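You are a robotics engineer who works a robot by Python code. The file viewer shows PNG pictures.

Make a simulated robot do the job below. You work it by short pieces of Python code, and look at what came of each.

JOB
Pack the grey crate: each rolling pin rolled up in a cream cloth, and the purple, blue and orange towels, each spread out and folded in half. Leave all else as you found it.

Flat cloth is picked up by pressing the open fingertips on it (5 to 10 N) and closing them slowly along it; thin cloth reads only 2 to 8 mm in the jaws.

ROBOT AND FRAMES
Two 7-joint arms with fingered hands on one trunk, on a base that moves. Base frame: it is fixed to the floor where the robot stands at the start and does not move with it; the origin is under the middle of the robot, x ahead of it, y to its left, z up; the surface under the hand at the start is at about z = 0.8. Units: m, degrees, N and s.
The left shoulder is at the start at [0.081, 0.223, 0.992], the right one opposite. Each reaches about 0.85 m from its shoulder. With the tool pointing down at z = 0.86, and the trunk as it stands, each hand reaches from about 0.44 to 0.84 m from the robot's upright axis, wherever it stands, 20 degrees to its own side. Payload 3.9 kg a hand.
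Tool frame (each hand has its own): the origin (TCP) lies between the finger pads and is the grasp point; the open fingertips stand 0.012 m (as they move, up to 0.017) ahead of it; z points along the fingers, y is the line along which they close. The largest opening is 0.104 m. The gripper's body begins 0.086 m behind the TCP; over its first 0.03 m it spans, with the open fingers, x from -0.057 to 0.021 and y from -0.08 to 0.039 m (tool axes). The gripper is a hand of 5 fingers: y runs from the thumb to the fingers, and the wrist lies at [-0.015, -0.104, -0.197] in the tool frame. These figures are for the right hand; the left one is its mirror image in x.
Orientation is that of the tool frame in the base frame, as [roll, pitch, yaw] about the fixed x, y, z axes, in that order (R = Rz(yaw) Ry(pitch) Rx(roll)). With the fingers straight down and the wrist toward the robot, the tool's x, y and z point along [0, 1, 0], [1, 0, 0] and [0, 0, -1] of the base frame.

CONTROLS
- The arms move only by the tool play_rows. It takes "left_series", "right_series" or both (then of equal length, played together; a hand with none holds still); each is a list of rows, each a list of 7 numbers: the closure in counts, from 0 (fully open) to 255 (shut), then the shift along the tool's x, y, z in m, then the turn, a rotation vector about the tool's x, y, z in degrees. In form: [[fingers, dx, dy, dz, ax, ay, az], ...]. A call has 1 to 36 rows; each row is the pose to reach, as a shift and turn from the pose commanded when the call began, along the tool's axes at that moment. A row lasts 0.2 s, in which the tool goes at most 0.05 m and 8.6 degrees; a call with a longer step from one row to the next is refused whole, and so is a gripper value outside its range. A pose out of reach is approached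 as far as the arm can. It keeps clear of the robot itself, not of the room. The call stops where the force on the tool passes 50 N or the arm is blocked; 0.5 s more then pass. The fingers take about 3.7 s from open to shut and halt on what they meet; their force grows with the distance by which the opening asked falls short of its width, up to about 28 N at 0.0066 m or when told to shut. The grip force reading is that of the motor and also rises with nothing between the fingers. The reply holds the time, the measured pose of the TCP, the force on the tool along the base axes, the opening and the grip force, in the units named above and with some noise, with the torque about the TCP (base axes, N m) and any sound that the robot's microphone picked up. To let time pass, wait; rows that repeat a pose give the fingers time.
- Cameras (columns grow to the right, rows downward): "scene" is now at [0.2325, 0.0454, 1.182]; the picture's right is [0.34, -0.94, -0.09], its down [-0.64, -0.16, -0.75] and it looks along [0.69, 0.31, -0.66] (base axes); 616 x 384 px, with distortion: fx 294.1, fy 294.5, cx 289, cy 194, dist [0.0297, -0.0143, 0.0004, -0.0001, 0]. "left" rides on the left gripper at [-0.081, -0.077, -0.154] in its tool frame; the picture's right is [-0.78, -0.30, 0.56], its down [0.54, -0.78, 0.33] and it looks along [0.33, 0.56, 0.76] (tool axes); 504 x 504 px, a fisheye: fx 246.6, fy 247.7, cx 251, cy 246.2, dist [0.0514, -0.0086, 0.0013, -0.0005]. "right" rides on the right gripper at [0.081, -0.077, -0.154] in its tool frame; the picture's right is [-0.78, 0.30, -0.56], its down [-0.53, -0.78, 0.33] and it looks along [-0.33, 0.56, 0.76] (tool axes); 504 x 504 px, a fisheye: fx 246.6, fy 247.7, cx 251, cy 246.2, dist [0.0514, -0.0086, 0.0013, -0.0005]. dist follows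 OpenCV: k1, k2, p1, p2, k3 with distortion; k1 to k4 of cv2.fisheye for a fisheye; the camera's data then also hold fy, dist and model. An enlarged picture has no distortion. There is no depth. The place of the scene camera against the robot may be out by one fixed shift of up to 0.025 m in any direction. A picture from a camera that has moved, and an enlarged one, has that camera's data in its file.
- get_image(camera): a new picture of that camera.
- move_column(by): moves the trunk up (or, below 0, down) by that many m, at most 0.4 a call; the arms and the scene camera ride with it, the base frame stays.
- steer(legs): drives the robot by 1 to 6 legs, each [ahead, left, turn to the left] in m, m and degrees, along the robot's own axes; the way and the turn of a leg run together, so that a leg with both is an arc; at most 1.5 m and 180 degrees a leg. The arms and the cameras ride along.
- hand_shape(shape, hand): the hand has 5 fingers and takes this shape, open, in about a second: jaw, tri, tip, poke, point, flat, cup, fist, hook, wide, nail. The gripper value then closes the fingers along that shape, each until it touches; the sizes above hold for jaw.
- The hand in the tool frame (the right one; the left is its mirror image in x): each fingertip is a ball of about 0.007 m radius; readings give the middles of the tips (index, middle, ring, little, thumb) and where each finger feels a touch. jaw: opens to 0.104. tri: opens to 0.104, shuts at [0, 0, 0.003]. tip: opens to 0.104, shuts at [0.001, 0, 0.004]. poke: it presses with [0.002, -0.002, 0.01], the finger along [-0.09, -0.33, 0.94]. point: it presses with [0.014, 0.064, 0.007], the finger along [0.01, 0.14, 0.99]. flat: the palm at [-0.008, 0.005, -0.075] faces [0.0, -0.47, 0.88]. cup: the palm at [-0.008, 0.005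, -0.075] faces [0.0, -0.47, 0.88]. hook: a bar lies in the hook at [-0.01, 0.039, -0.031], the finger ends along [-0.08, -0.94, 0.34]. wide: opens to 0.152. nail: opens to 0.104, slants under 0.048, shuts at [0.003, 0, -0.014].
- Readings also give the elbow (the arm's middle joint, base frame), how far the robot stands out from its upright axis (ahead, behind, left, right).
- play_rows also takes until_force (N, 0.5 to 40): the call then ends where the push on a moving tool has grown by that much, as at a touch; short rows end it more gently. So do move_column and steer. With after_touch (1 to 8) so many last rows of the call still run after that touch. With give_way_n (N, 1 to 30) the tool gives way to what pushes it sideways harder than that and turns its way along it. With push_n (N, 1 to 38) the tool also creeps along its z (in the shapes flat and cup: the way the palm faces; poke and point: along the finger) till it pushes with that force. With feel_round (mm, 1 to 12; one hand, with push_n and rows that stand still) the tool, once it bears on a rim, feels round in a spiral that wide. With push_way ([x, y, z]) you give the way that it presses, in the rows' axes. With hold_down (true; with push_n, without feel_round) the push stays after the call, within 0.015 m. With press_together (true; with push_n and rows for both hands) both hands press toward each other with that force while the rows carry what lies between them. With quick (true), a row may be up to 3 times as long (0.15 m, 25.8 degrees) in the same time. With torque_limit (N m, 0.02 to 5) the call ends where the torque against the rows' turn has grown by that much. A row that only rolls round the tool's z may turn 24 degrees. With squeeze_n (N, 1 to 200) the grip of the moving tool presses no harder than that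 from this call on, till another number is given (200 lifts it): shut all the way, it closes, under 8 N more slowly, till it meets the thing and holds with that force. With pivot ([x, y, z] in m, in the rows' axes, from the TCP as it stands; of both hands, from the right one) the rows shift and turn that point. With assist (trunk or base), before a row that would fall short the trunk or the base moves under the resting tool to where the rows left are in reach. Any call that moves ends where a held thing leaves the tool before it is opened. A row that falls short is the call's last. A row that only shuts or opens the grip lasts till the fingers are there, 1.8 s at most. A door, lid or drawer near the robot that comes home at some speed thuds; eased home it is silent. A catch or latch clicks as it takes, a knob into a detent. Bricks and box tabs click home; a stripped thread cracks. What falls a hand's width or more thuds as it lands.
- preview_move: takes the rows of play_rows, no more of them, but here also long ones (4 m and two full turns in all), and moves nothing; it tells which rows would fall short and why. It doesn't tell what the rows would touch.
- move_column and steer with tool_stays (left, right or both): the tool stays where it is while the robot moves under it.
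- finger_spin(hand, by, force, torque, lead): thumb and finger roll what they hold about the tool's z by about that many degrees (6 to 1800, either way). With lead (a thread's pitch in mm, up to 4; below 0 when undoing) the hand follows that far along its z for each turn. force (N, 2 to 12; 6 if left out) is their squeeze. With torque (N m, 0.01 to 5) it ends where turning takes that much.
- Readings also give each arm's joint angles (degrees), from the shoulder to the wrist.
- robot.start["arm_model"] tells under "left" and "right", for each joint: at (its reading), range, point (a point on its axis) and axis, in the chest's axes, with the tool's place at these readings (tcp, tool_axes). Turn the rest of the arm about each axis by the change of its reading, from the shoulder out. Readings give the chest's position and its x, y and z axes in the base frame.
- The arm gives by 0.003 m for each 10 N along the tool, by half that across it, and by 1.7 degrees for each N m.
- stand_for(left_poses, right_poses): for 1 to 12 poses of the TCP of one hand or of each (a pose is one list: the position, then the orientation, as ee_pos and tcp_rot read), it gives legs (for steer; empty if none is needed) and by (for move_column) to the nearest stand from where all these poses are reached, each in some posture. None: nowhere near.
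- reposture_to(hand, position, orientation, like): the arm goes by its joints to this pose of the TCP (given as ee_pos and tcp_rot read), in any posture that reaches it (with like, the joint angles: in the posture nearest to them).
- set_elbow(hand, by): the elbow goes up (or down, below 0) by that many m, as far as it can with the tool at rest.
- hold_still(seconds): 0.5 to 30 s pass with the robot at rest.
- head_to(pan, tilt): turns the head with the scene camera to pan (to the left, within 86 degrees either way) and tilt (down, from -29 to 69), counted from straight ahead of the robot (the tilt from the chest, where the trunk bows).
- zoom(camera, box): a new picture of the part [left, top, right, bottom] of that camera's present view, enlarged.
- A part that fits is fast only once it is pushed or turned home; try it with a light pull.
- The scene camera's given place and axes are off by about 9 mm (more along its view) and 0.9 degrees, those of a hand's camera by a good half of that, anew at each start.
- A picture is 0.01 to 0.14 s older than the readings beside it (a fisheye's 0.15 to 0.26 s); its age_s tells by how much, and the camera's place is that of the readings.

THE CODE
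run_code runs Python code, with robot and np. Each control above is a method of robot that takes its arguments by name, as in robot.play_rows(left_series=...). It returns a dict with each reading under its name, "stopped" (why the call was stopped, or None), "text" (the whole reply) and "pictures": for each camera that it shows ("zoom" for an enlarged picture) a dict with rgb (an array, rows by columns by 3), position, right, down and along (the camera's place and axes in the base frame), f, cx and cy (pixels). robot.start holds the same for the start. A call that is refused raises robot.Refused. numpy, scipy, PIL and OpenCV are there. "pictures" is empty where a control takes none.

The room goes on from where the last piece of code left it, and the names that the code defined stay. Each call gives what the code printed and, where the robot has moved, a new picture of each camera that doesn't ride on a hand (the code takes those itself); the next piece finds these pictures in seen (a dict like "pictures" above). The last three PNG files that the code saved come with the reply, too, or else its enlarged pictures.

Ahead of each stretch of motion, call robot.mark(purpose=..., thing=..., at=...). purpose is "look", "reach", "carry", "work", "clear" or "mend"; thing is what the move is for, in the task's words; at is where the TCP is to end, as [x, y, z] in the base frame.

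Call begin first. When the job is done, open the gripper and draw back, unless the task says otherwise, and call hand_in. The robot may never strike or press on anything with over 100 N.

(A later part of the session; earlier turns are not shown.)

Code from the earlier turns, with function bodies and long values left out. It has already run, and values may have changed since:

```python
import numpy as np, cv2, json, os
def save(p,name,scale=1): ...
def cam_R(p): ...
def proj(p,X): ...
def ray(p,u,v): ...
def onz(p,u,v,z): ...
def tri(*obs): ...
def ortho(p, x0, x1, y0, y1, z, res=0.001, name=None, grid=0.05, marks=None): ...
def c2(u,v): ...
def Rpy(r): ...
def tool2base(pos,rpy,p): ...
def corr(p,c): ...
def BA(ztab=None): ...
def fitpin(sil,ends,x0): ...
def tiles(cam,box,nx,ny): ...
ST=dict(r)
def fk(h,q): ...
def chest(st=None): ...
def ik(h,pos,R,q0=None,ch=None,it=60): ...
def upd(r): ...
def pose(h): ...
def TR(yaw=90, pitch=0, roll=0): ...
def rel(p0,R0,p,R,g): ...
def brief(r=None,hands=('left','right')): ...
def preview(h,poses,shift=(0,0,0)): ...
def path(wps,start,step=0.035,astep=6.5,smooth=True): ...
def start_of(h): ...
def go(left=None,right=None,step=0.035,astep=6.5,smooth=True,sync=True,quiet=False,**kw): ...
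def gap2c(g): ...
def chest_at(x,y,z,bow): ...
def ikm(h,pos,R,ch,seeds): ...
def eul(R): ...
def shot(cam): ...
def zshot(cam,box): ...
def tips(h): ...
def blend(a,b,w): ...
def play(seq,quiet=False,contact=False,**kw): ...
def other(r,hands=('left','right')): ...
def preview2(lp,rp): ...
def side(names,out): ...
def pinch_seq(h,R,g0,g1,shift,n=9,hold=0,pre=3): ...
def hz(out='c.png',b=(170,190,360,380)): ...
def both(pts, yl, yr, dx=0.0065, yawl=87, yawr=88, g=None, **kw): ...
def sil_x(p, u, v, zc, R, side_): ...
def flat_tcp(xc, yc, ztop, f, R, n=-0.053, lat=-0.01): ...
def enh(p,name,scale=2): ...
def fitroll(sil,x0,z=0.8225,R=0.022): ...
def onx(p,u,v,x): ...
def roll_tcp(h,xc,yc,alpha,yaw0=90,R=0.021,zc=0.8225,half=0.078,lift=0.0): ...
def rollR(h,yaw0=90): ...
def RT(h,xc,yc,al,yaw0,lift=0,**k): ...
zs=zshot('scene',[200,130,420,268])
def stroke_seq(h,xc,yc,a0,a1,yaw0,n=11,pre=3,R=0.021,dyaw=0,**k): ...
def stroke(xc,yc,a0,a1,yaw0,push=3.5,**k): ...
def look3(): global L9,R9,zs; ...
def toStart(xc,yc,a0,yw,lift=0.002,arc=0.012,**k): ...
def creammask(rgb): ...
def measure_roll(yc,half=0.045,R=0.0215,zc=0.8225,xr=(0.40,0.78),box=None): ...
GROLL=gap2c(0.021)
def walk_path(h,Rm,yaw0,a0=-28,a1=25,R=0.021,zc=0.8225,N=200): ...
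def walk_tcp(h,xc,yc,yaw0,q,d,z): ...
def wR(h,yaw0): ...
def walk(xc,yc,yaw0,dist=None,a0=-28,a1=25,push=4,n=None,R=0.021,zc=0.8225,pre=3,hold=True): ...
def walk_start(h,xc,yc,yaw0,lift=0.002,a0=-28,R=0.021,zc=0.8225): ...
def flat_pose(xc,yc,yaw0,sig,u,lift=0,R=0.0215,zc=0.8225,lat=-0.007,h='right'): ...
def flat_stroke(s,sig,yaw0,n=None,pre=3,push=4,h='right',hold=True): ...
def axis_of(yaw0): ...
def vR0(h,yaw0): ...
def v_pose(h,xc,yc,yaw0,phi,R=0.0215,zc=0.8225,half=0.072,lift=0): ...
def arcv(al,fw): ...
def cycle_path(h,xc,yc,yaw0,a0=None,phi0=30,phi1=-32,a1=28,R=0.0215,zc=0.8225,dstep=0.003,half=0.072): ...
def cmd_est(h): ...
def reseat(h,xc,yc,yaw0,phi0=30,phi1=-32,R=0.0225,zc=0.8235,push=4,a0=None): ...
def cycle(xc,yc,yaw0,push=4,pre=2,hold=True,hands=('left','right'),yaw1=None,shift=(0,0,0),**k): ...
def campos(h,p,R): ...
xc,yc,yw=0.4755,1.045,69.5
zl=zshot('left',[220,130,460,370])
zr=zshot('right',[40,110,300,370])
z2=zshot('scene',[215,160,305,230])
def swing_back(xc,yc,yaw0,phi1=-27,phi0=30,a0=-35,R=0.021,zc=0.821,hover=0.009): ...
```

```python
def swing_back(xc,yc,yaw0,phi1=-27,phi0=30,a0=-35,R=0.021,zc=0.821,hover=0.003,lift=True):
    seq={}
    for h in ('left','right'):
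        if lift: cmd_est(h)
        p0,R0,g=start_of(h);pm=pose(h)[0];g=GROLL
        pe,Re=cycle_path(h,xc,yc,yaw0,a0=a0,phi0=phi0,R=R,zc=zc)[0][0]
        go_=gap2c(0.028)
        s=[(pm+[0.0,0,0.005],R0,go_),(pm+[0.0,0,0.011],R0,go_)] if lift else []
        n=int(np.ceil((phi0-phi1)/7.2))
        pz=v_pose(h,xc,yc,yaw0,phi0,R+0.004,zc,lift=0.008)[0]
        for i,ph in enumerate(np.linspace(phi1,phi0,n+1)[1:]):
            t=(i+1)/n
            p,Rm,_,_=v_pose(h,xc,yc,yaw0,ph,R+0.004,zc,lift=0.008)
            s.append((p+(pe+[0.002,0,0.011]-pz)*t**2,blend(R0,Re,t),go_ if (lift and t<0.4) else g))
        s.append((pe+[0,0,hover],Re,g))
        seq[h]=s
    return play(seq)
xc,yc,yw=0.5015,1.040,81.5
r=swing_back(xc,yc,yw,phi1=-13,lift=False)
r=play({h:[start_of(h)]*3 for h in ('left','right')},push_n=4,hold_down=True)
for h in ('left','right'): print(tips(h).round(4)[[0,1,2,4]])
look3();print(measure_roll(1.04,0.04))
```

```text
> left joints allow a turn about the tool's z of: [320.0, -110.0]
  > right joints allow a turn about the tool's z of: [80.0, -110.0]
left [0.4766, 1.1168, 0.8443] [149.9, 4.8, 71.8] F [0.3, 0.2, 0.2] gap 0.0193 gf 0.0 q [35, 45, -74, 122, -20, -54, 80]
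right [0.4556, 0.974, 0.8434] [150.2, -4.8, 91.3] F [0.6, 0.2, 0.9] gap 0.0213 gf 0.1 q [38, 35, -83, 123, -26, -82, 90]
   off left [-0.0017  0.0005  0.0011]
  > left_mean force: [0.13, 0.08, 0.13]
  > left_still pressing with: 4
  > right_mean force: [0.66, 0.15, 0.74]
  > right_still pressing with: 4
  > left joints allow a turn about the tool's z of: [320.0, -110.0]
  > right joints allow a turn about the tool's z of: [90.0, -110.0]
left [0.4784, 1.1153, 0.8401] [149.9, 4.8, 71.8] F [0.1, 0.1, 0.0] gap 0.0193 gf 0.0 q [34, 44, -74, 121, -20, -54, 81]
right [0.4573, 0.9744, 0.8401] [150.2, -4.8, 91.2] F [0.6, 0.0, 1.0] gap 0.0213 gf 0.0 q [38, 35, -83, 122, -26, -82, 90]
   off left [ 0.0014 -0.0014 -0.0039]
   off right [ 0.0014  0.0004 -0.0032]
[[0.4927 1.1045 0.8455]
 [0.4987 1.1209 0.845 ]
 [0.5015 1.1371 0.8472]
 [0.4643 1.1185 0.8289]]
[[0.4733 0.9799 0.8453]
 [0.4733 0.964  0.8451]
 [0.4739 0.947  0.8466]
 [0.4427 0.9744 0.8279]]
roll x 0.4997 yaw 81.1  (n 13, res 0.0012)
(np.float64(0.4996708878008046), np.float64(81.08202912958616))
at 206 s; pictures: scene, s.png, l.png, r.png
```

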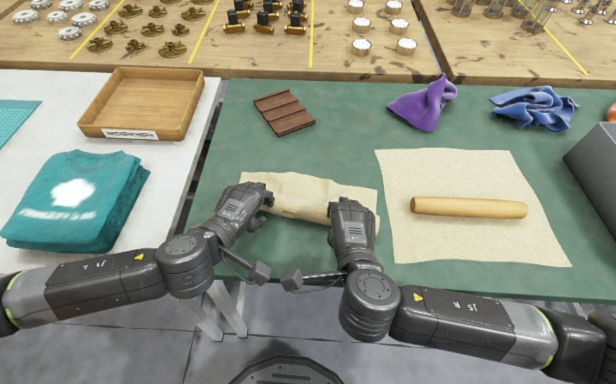

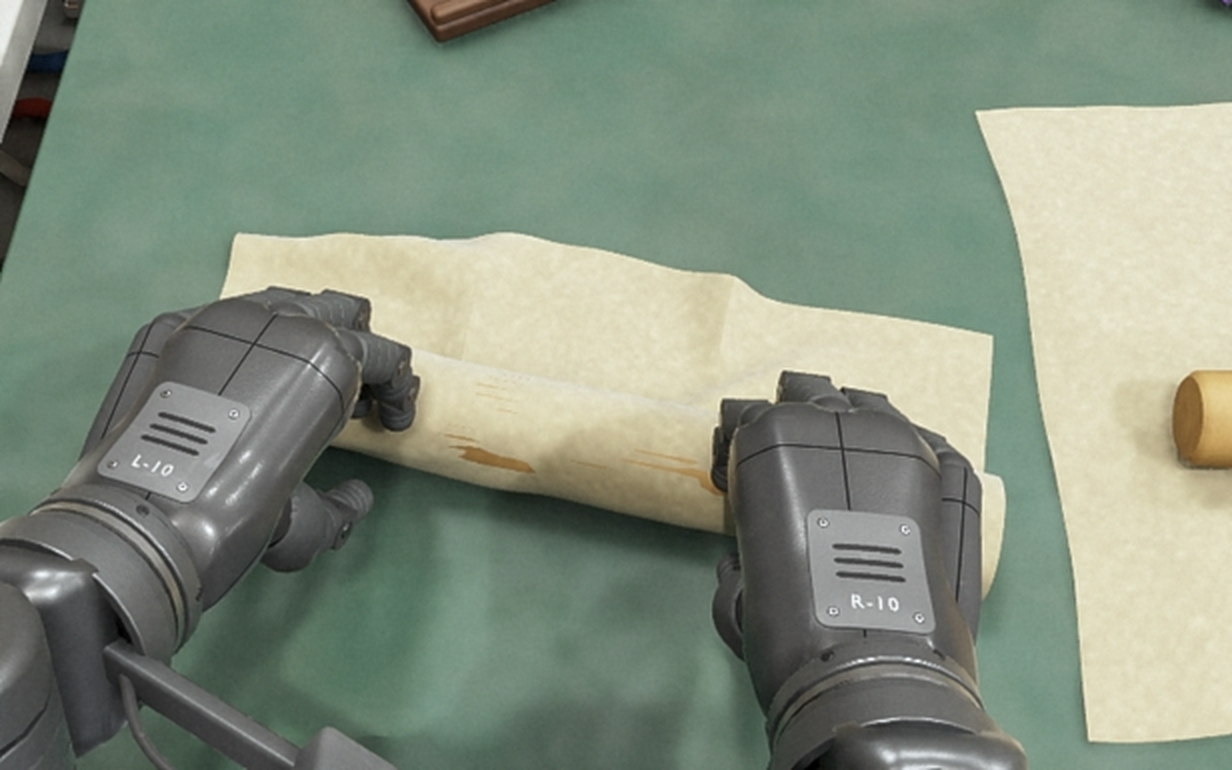

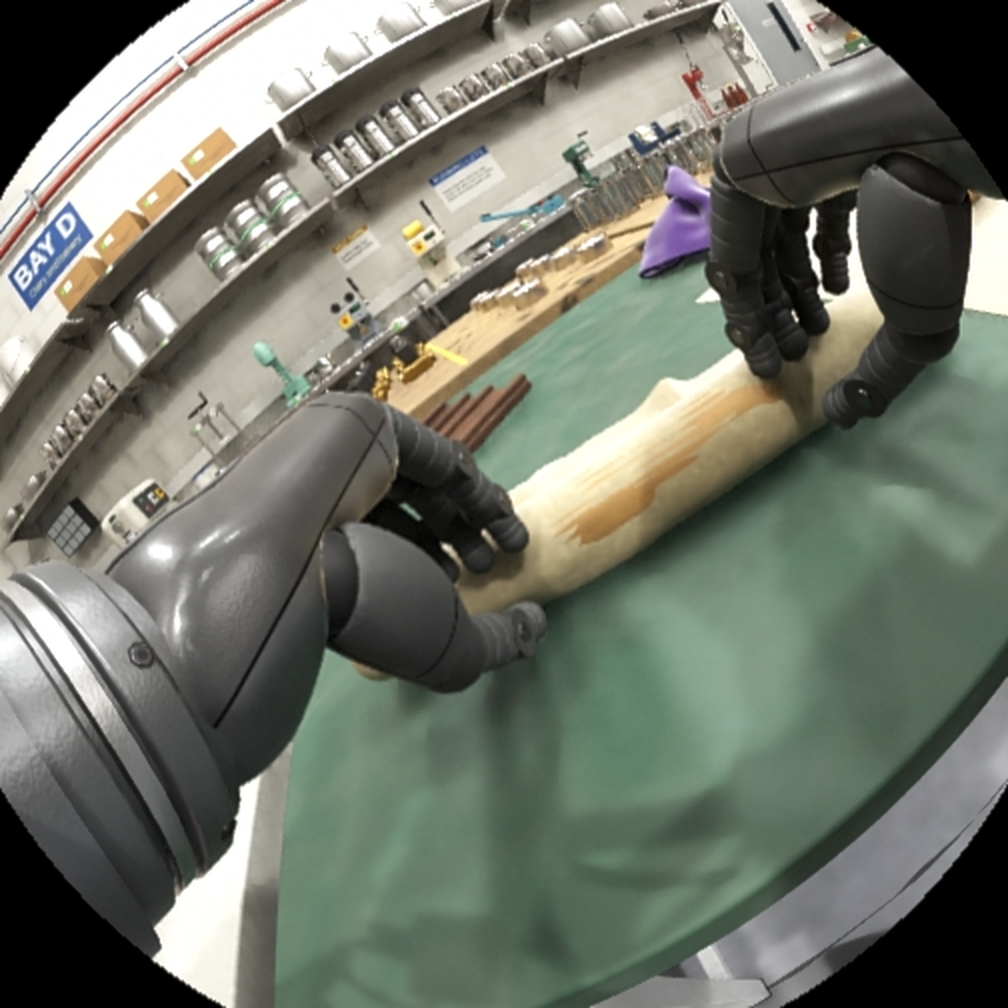

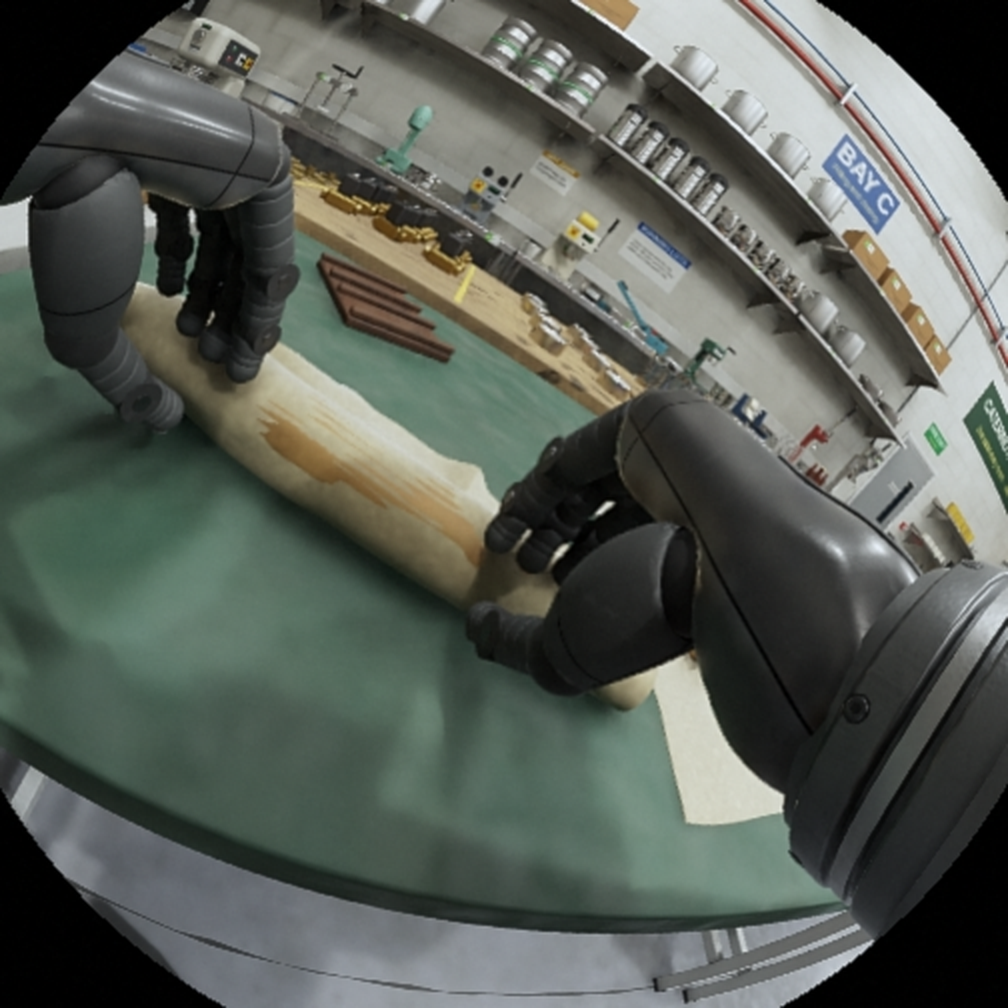

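```python
robot.mark(purpose='work',thing='rolling pin in the left cream cloth',at=[0.565,1.105,0.842])
d=cycle(xc,yc,yw,push=4.5,pre=2,yaw1=86,a0=-35,phi0=30,phi1=-27,a1=None,R=0.021,zc=0.821,hold=False)
for h in ('left','right'): print(tips(h).round(4)[[0,1,2,4]])
look3();print(measure_roll(1.04,0.04))
```

```text
> left joints allow a turn about the tool's z of: [70.0, -80.0]
  > right joints allow a turn about the tool's z of: [80.0, -90.0]
left [0.5644, 1.1025, 0.8444] [-152.5, 10.7, 84.6] F [1.1, 0.4, 0.1] gap 0.0199 gf 0.0 q [65, 21, -68, 72, 65, -78, 41]
right [0.5565, 0.9627, 0.8407] [-152.4, -10.9, 87.2] F [-1.5, -1.3, 6.5] gap 0.021 gf 0.0 q [63, 24, -66, 77, 62, -79, 50]
   off right [ 0.0033  0.0014 -0.0034]
rolled 0.0439 expected x 0.5454
[[0.5768 1.093  0.8341]
 [0.5787 1.1106 0.8291]
 [0.5827 1.1262 0.8317]
 [0.5473 1.1049 0.8505]]
[[0.5695 0.9697 0.8309]
 [0.5704 0.9535 0.8259]
 [0.5713 0.937  0.827 ]
 [0.5381 0.9625 0.8467]]
roll x 0.5494 yaw 89.7  (n 12, res 0.0018)
(np.float64(0.5493692415527532), np.float64(89.71516661367865))
at 211 s; pictures: scene, s.png, l.png, r.png
```

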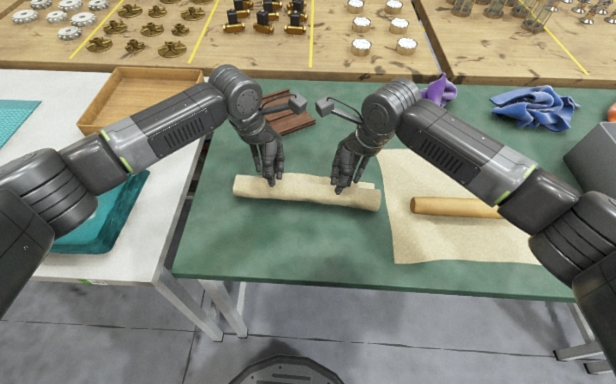

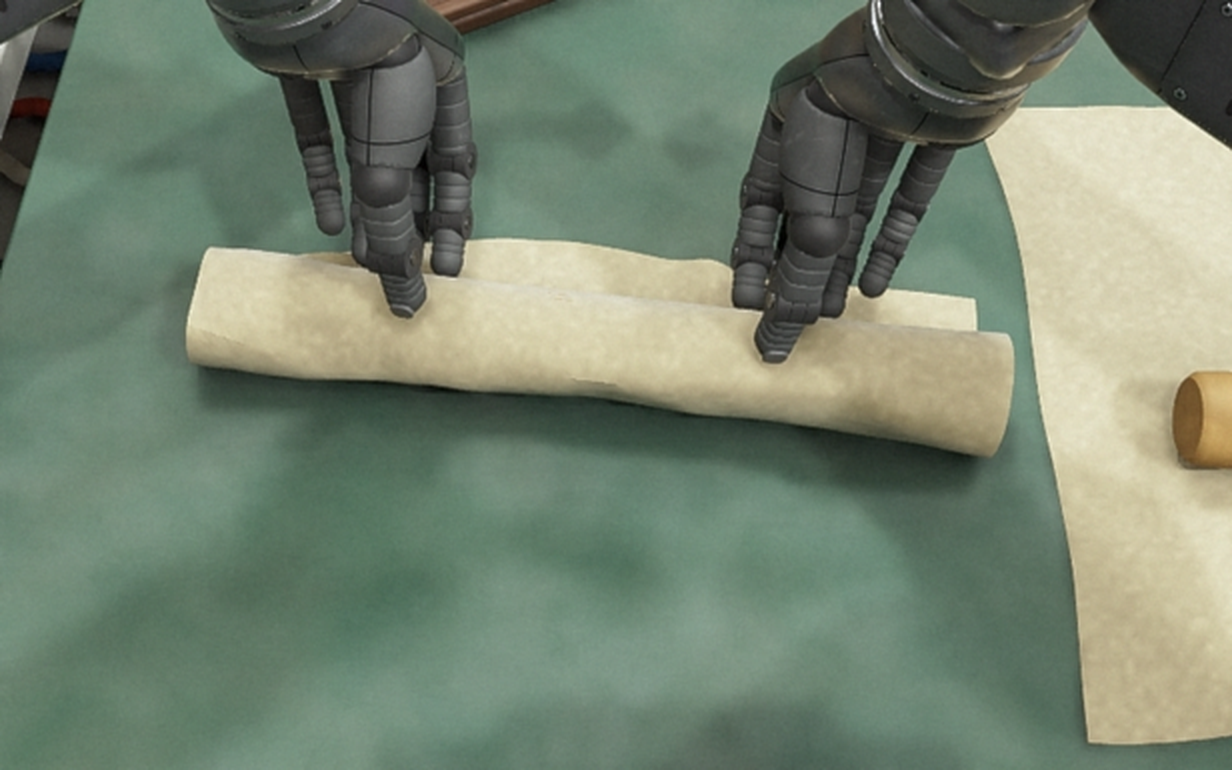

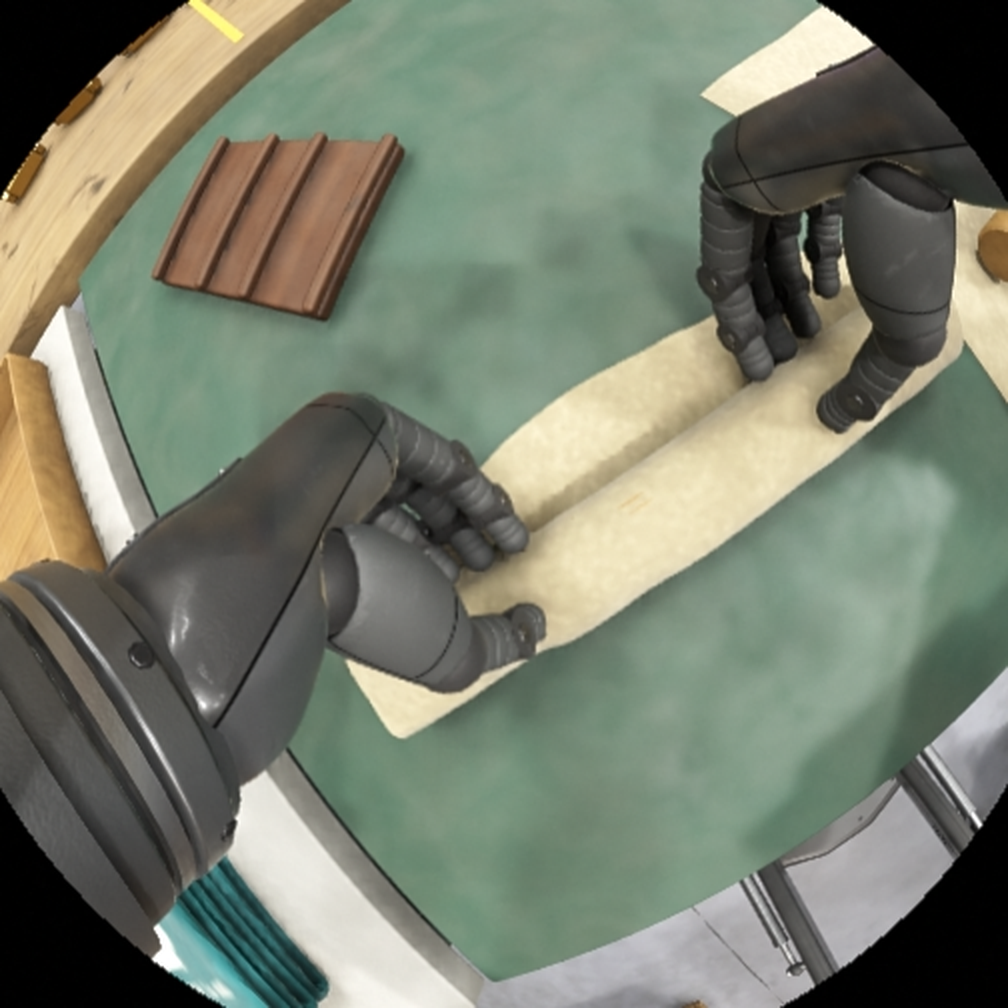

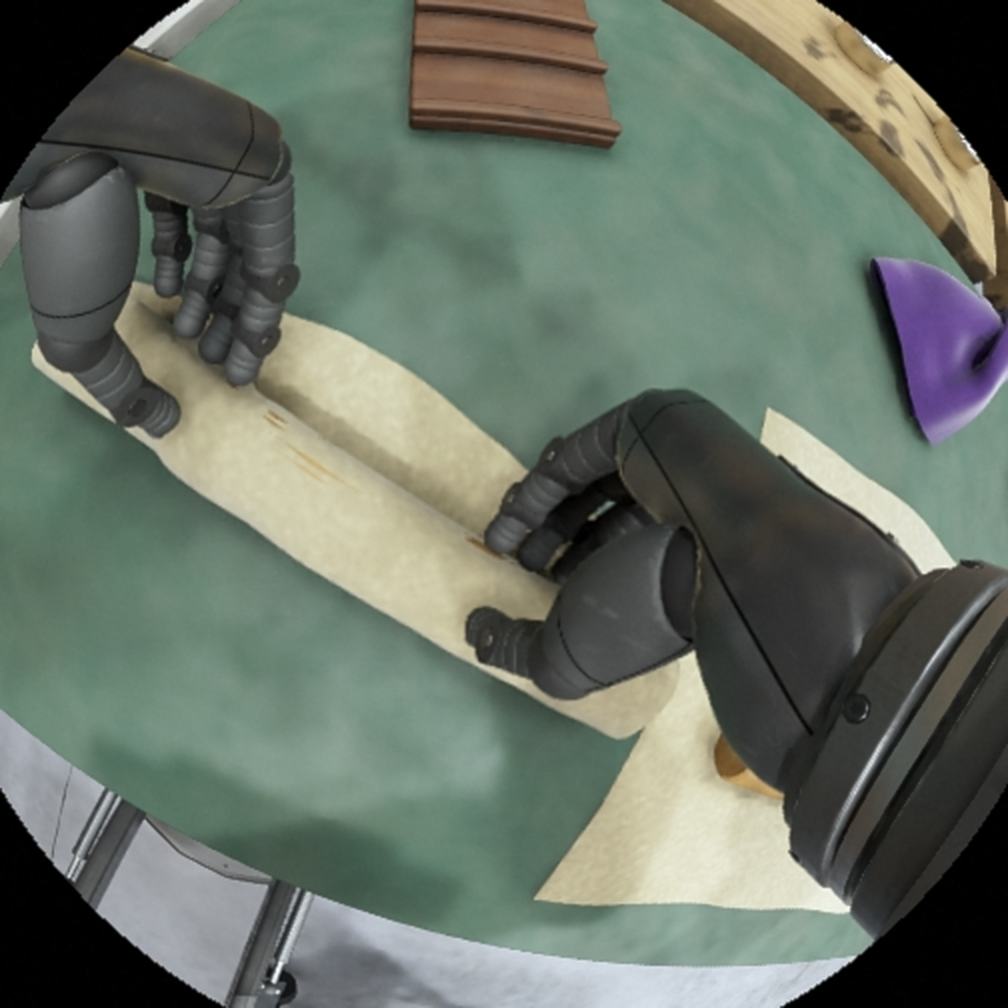

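```python
for (u,v) in [(560,240),(720,262),(975,299)]:
    print(np.round(onz(zs,*c2(u,v),0.802),4))
for (u,v) in [(470,280),(600,294),(700,305)]: print('far',sil_x(zs,*c2(u,v),0.8215,0.0225,-1))
xc,yc,yw=0.5505,1.035,88.5
robot.mark(purpose='work',thing='rolling pin in the left cream cloth',at=[0.605,1.105,0.842])
r=swing_back(xc,yc,yw,phi1=-27,hover=0.001)
if not r['stopped']:
    print(measure_roll(1.035,0.04))
    for h in ('left','right'): print(tips(h).round(4)[[0,1,2,4]])
look3()
```

```text
[0.6189 1.047  0.802 ]
[0.6114 0.9772 0.802 ]
[0.5985 0.8691 0.802 ]
far (np.float64(0.5498), np.float64(1.0816))
far (np.float64(0.5463), np.float64(1.0289))
far (np.float64(0.5435), np.float64(0.9889))
  > left joints allow a turn about the tool's z of: [330.0, -110.0]
  > right joints allow a turn about the tool's z of: [100.0, -330.0]
left [0.5178, 1.1094, 0.8411] [150.0, 4.9, 79.0] F [0.0, -0.1, 0.4] gap 0.0213 gf 0.1 q [39, 38, -75, 115, -18, -61, 83]
right [0.5135, 0.9631, 0.8426] [149.2, -4.7, 98.1] F [0.0, -0.2, 5.2] gap 0.0202 gf 0.0 q [38, 38, -75, 116, -21, -63, 85]
roll x 0.5449 yaw 89.8  (n 12, res 0.0019)
(np.float64(0.544862418903177), np.float64(89.7868223673331))
[[0.5333 1.1005 0.8465]
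 [0.537  1.1173 0.8454]
 [0.538  1.1339 0.8481]
 [0.5034 1.1108 0.83  ]]
[[0.53   0.9711 0.8497]
 [0.5325 0.9537 0.8471]
 [0.5331 0.9379 0.8495]
 [0.4988 0.9615 0.8312]]
at 214 s; pictures: scene, s.png, l.png, r.png
```

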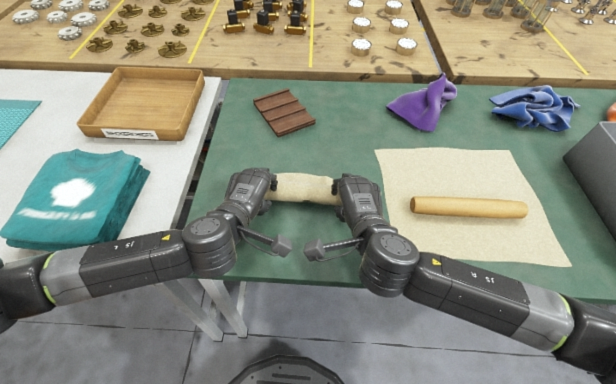

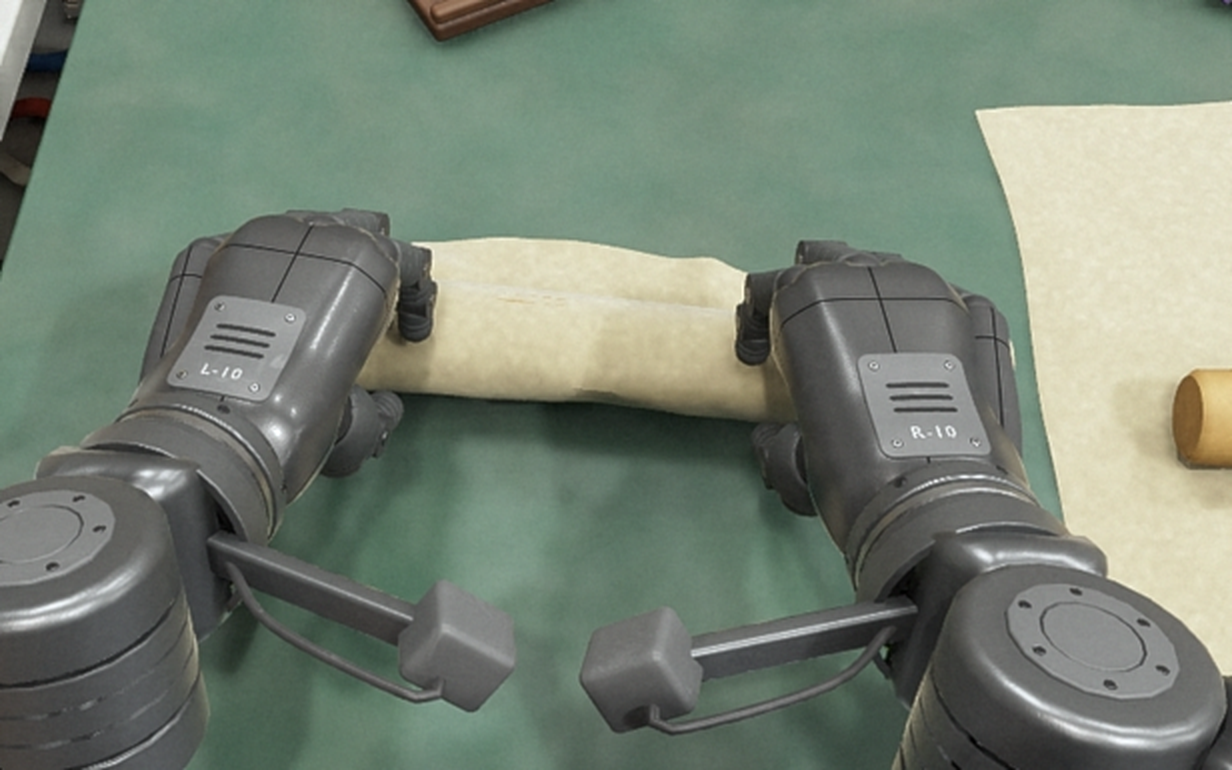

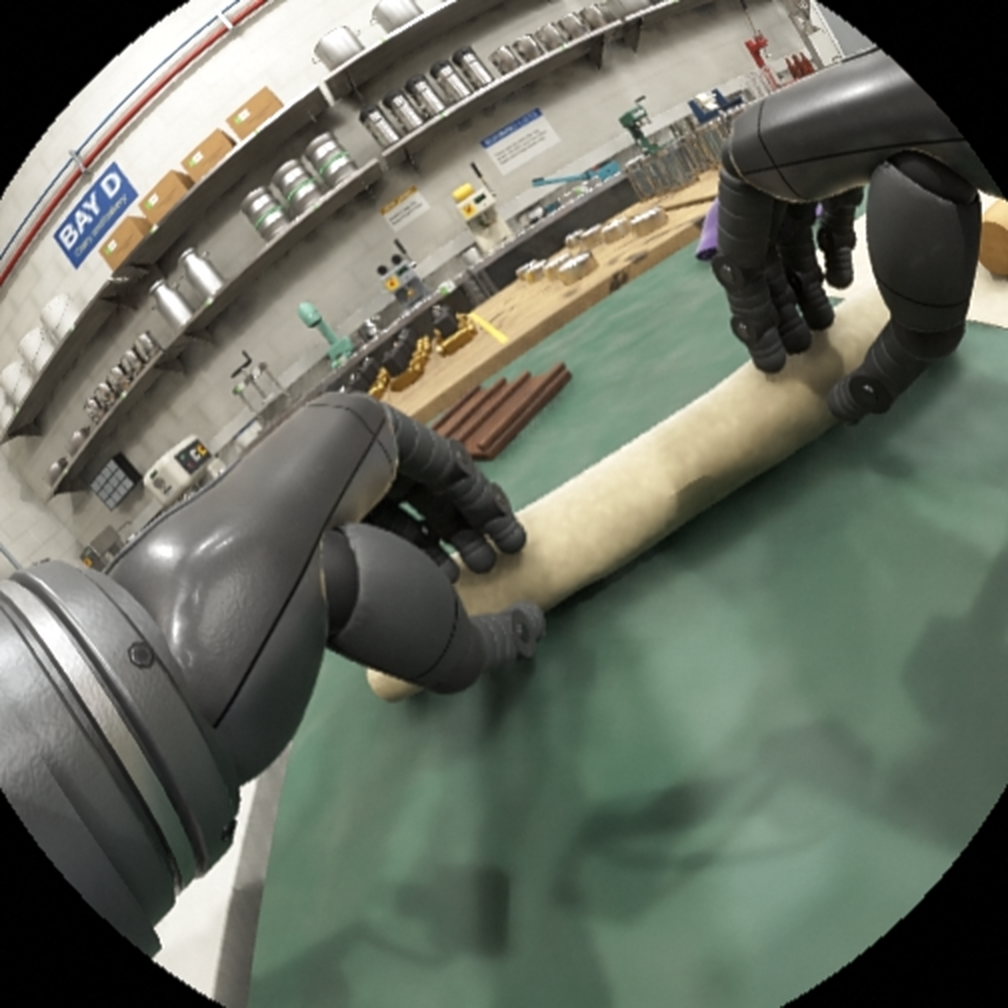

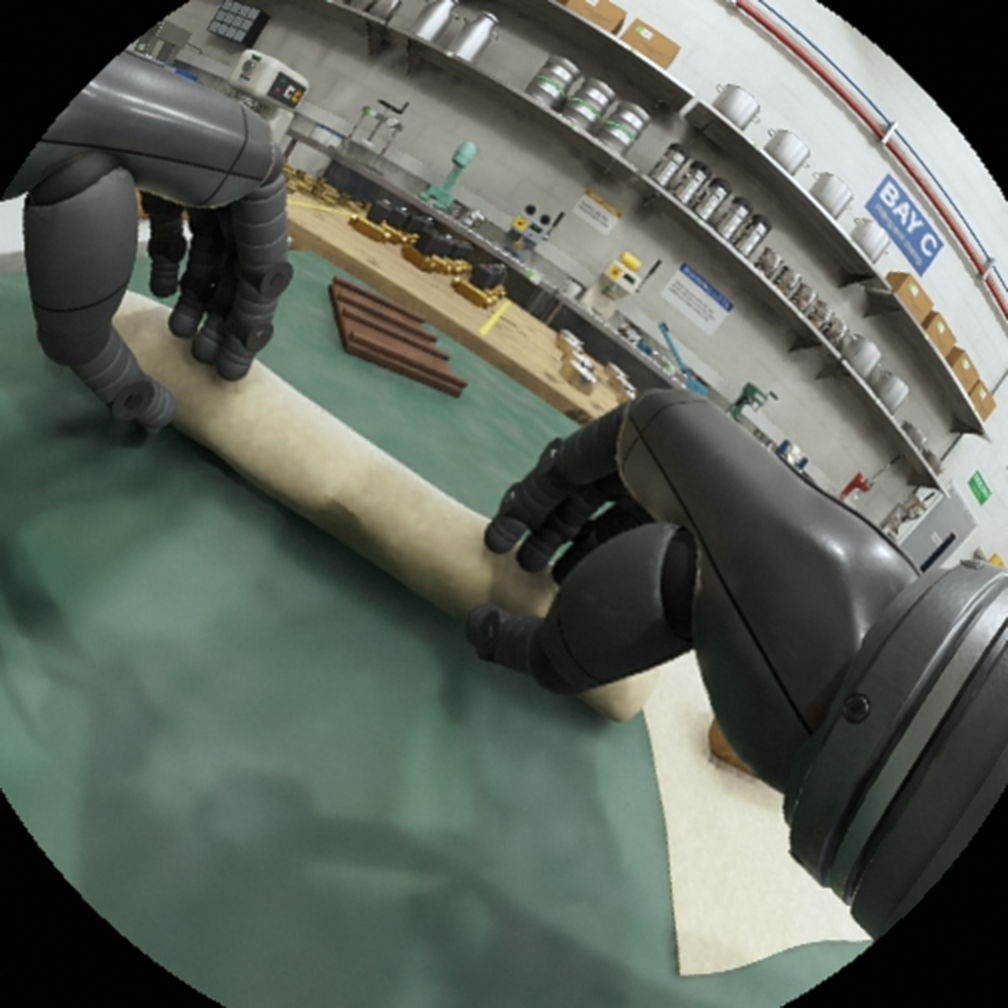

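```python
xc,yc,yw=0.5455,1.035,87.5
cmd_est('right')
d=cycle(xc,yc,yw,push=4,pre=2,yaw1=89,a0=-25,phi0=30,phi1=-27,a1=None,R=0.022,zc=0.822,hold=False)
for h in ('left','right'): print(tips(h).round(4)[[0,1,2,4]])
look3();print(measure_roll(1.035,0.04))
```

```text
> left joints allow a turn about the tool's z of: [60.0, -60.0]
  > right joints allow a turn about the tool's z of: [60.0, -60.0]
left [0.6002, 1.1059, 0.8421] [-152.4, 10.8, 87.6] F [0.8, 1.1, 4.3] gap 0.0204 gf 0.1 q [68, 17, -68, 60, 66, -76, 37]
right [0.5991, 0.9607, 0.8413] [-152.0, -10.9, 90.4] F [0.4, -1.5, 6.3] gap 0.0207 gf 5.8 q [67, 18, -66, 61, 65, -77, 37]
rolled 0.0399 expected x 0.5854
[[0.6131 1.0971 0.8318]
 [0.6142 1.1139 0.8285]
 [0.6172 1.1305 0.8293]
 [0.581  1.1079 0.8478]]
[[0.6093 0.9687 0.8337]
 [0.6115 0.9521 0.8301]
 [0.6101 0.9344 0.8287]
 [0.5815 0.9609 0.8476]]
roll x 0.5867 yaw 88.6  (n 13, res 0.0009)
(np.float64(0.5866924973870098), np.float64(88.58735455547985))
at 219 s; pictures: scene, s.png, l.png, r.png
```

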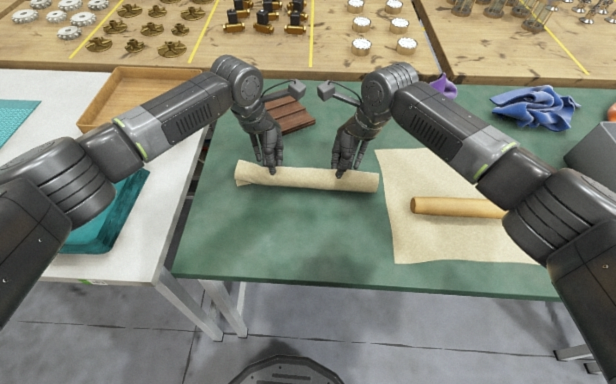

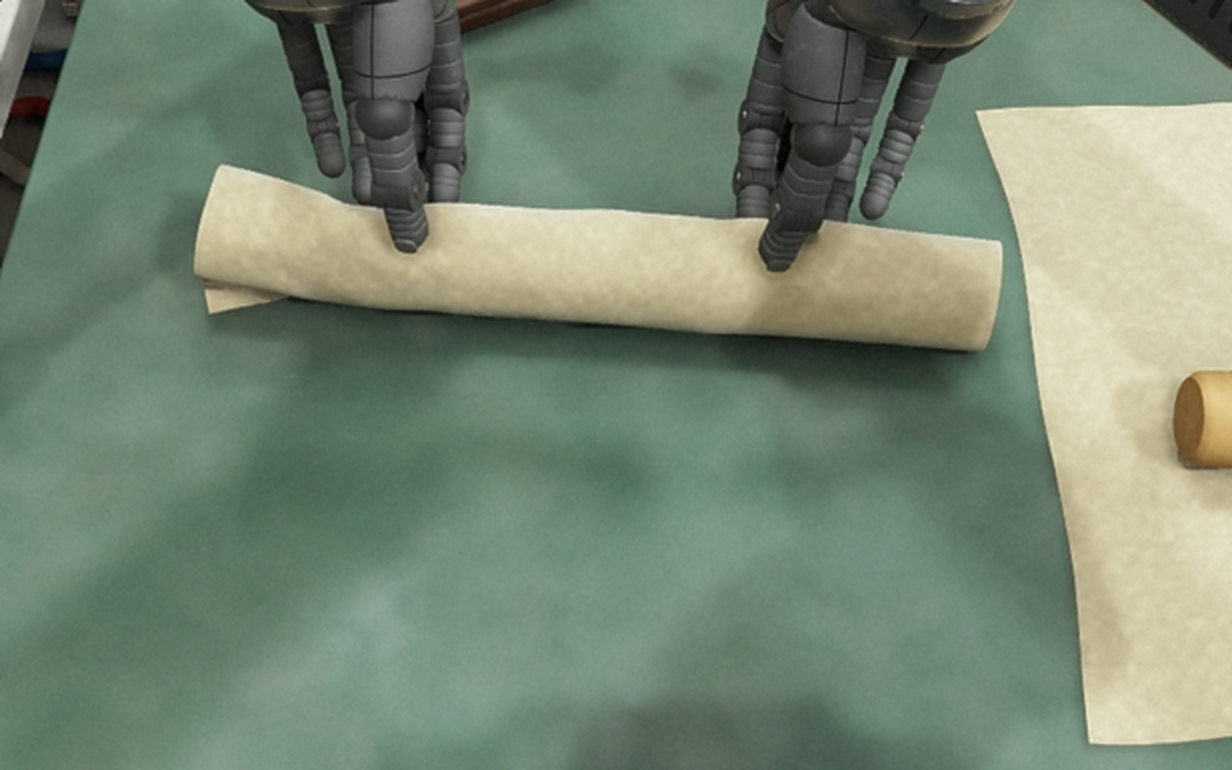

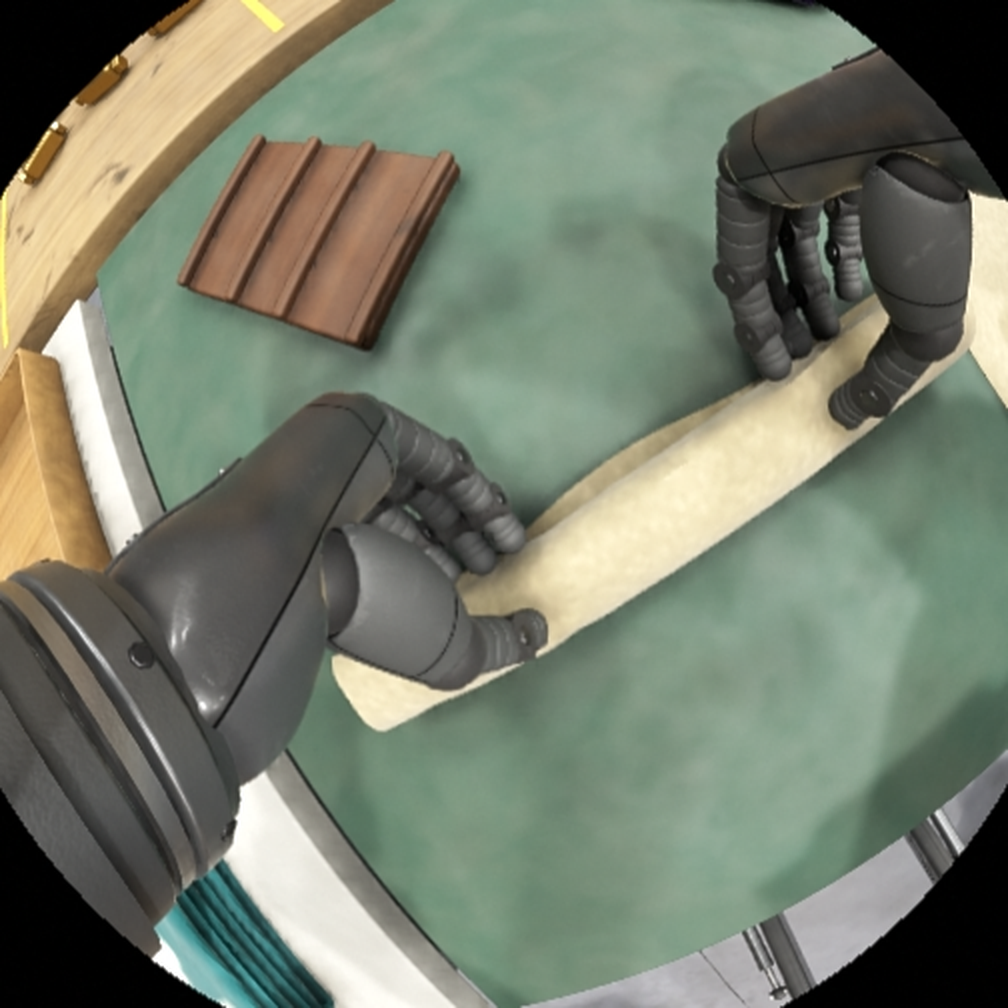

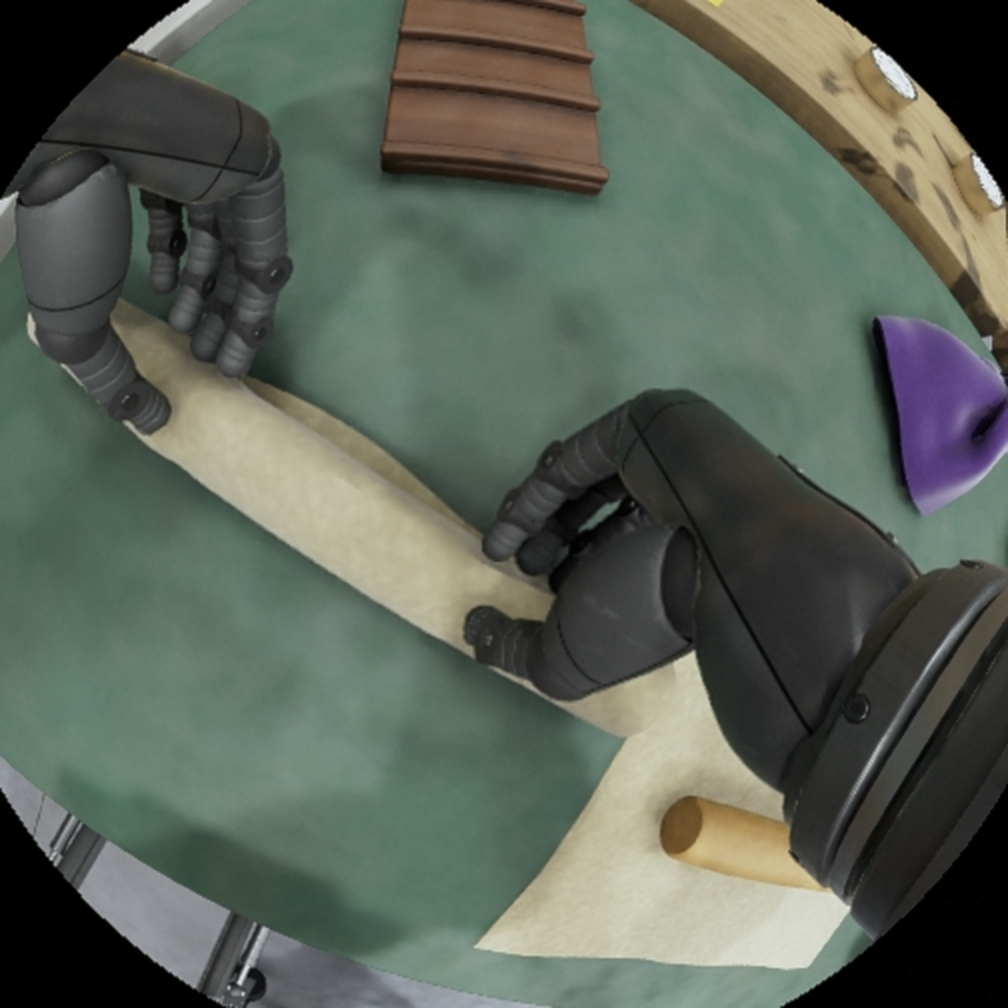

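```python
xc,yc,yw=0.5865,1.035,88.5
robot.mark(purpose='work',thing='rolling pin in the left cream cloth',at=[0.625,1.105,0.848])
r=swing_back(xc,yc,yw,phi1=-27,hover=0.002,R=0.022,zc=0.822)
if not r['stopped']:
    x1,y1=measure_roll(1.035,0.04)
    for h in ('left','right'): print(tips(h).round(4)[[0,1,2,4]])
    ft=np.mean([tips(h)[1,0] for h in ('left','right')]);a0=np.degrees(np.arcsin((ft-x1)/0.029));print('a0',a0)
    if abs(x1-xc)<0.006:
        d=cycle(x1,yc,yw,push=4,pre=2,yaw1=89,a0=a0,phi0=30,phi1=-8,a1=None,R=0.022,zc=0.822,hold=False)
        print(measure_roll(1.035,0.04))
look3()
```

```text
> left joints allow a turn about the tool's z of: [330.0, -120.0]
  > right joints allow a turn about the tool's z of: [110.0, -330.0]
left [0.5533, 1.1083, 0.8439] [149.5, 4.7, 79.2] F [-0.1, 0.4, 2.2] gap 0.0193 gf 0.1 q [42, 36, -74, 109, -16, -57, 82]
right [0.5492, 0.9633, 0.8424] [149.9, -4.3, 98.1] F [0.7, 0.1, 1.7] gap 0.021 gf 0.1 q [41, 36, -73, 110, -17, -60, 83]
roll x 0.5796 yaw 89.2  (n 13, res 0.0016)
[[0.5688 1.0995 0.8495]
 [0.5726 1.1162 0.849 ]
 [0.5733 1.1329 0.8511]
 [0.5397 1.1107 0.8322]]
[[0.5643 0.971  0.8476]
 [0.5675 0.9551 0.8471]
 [0.5689 0.9378 0.8491]
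 [0.5344 0.9621 0.8308]]
a0 -19.259800202244485
at 221 s; pictures: scene, s.png, l.png, r.png
```

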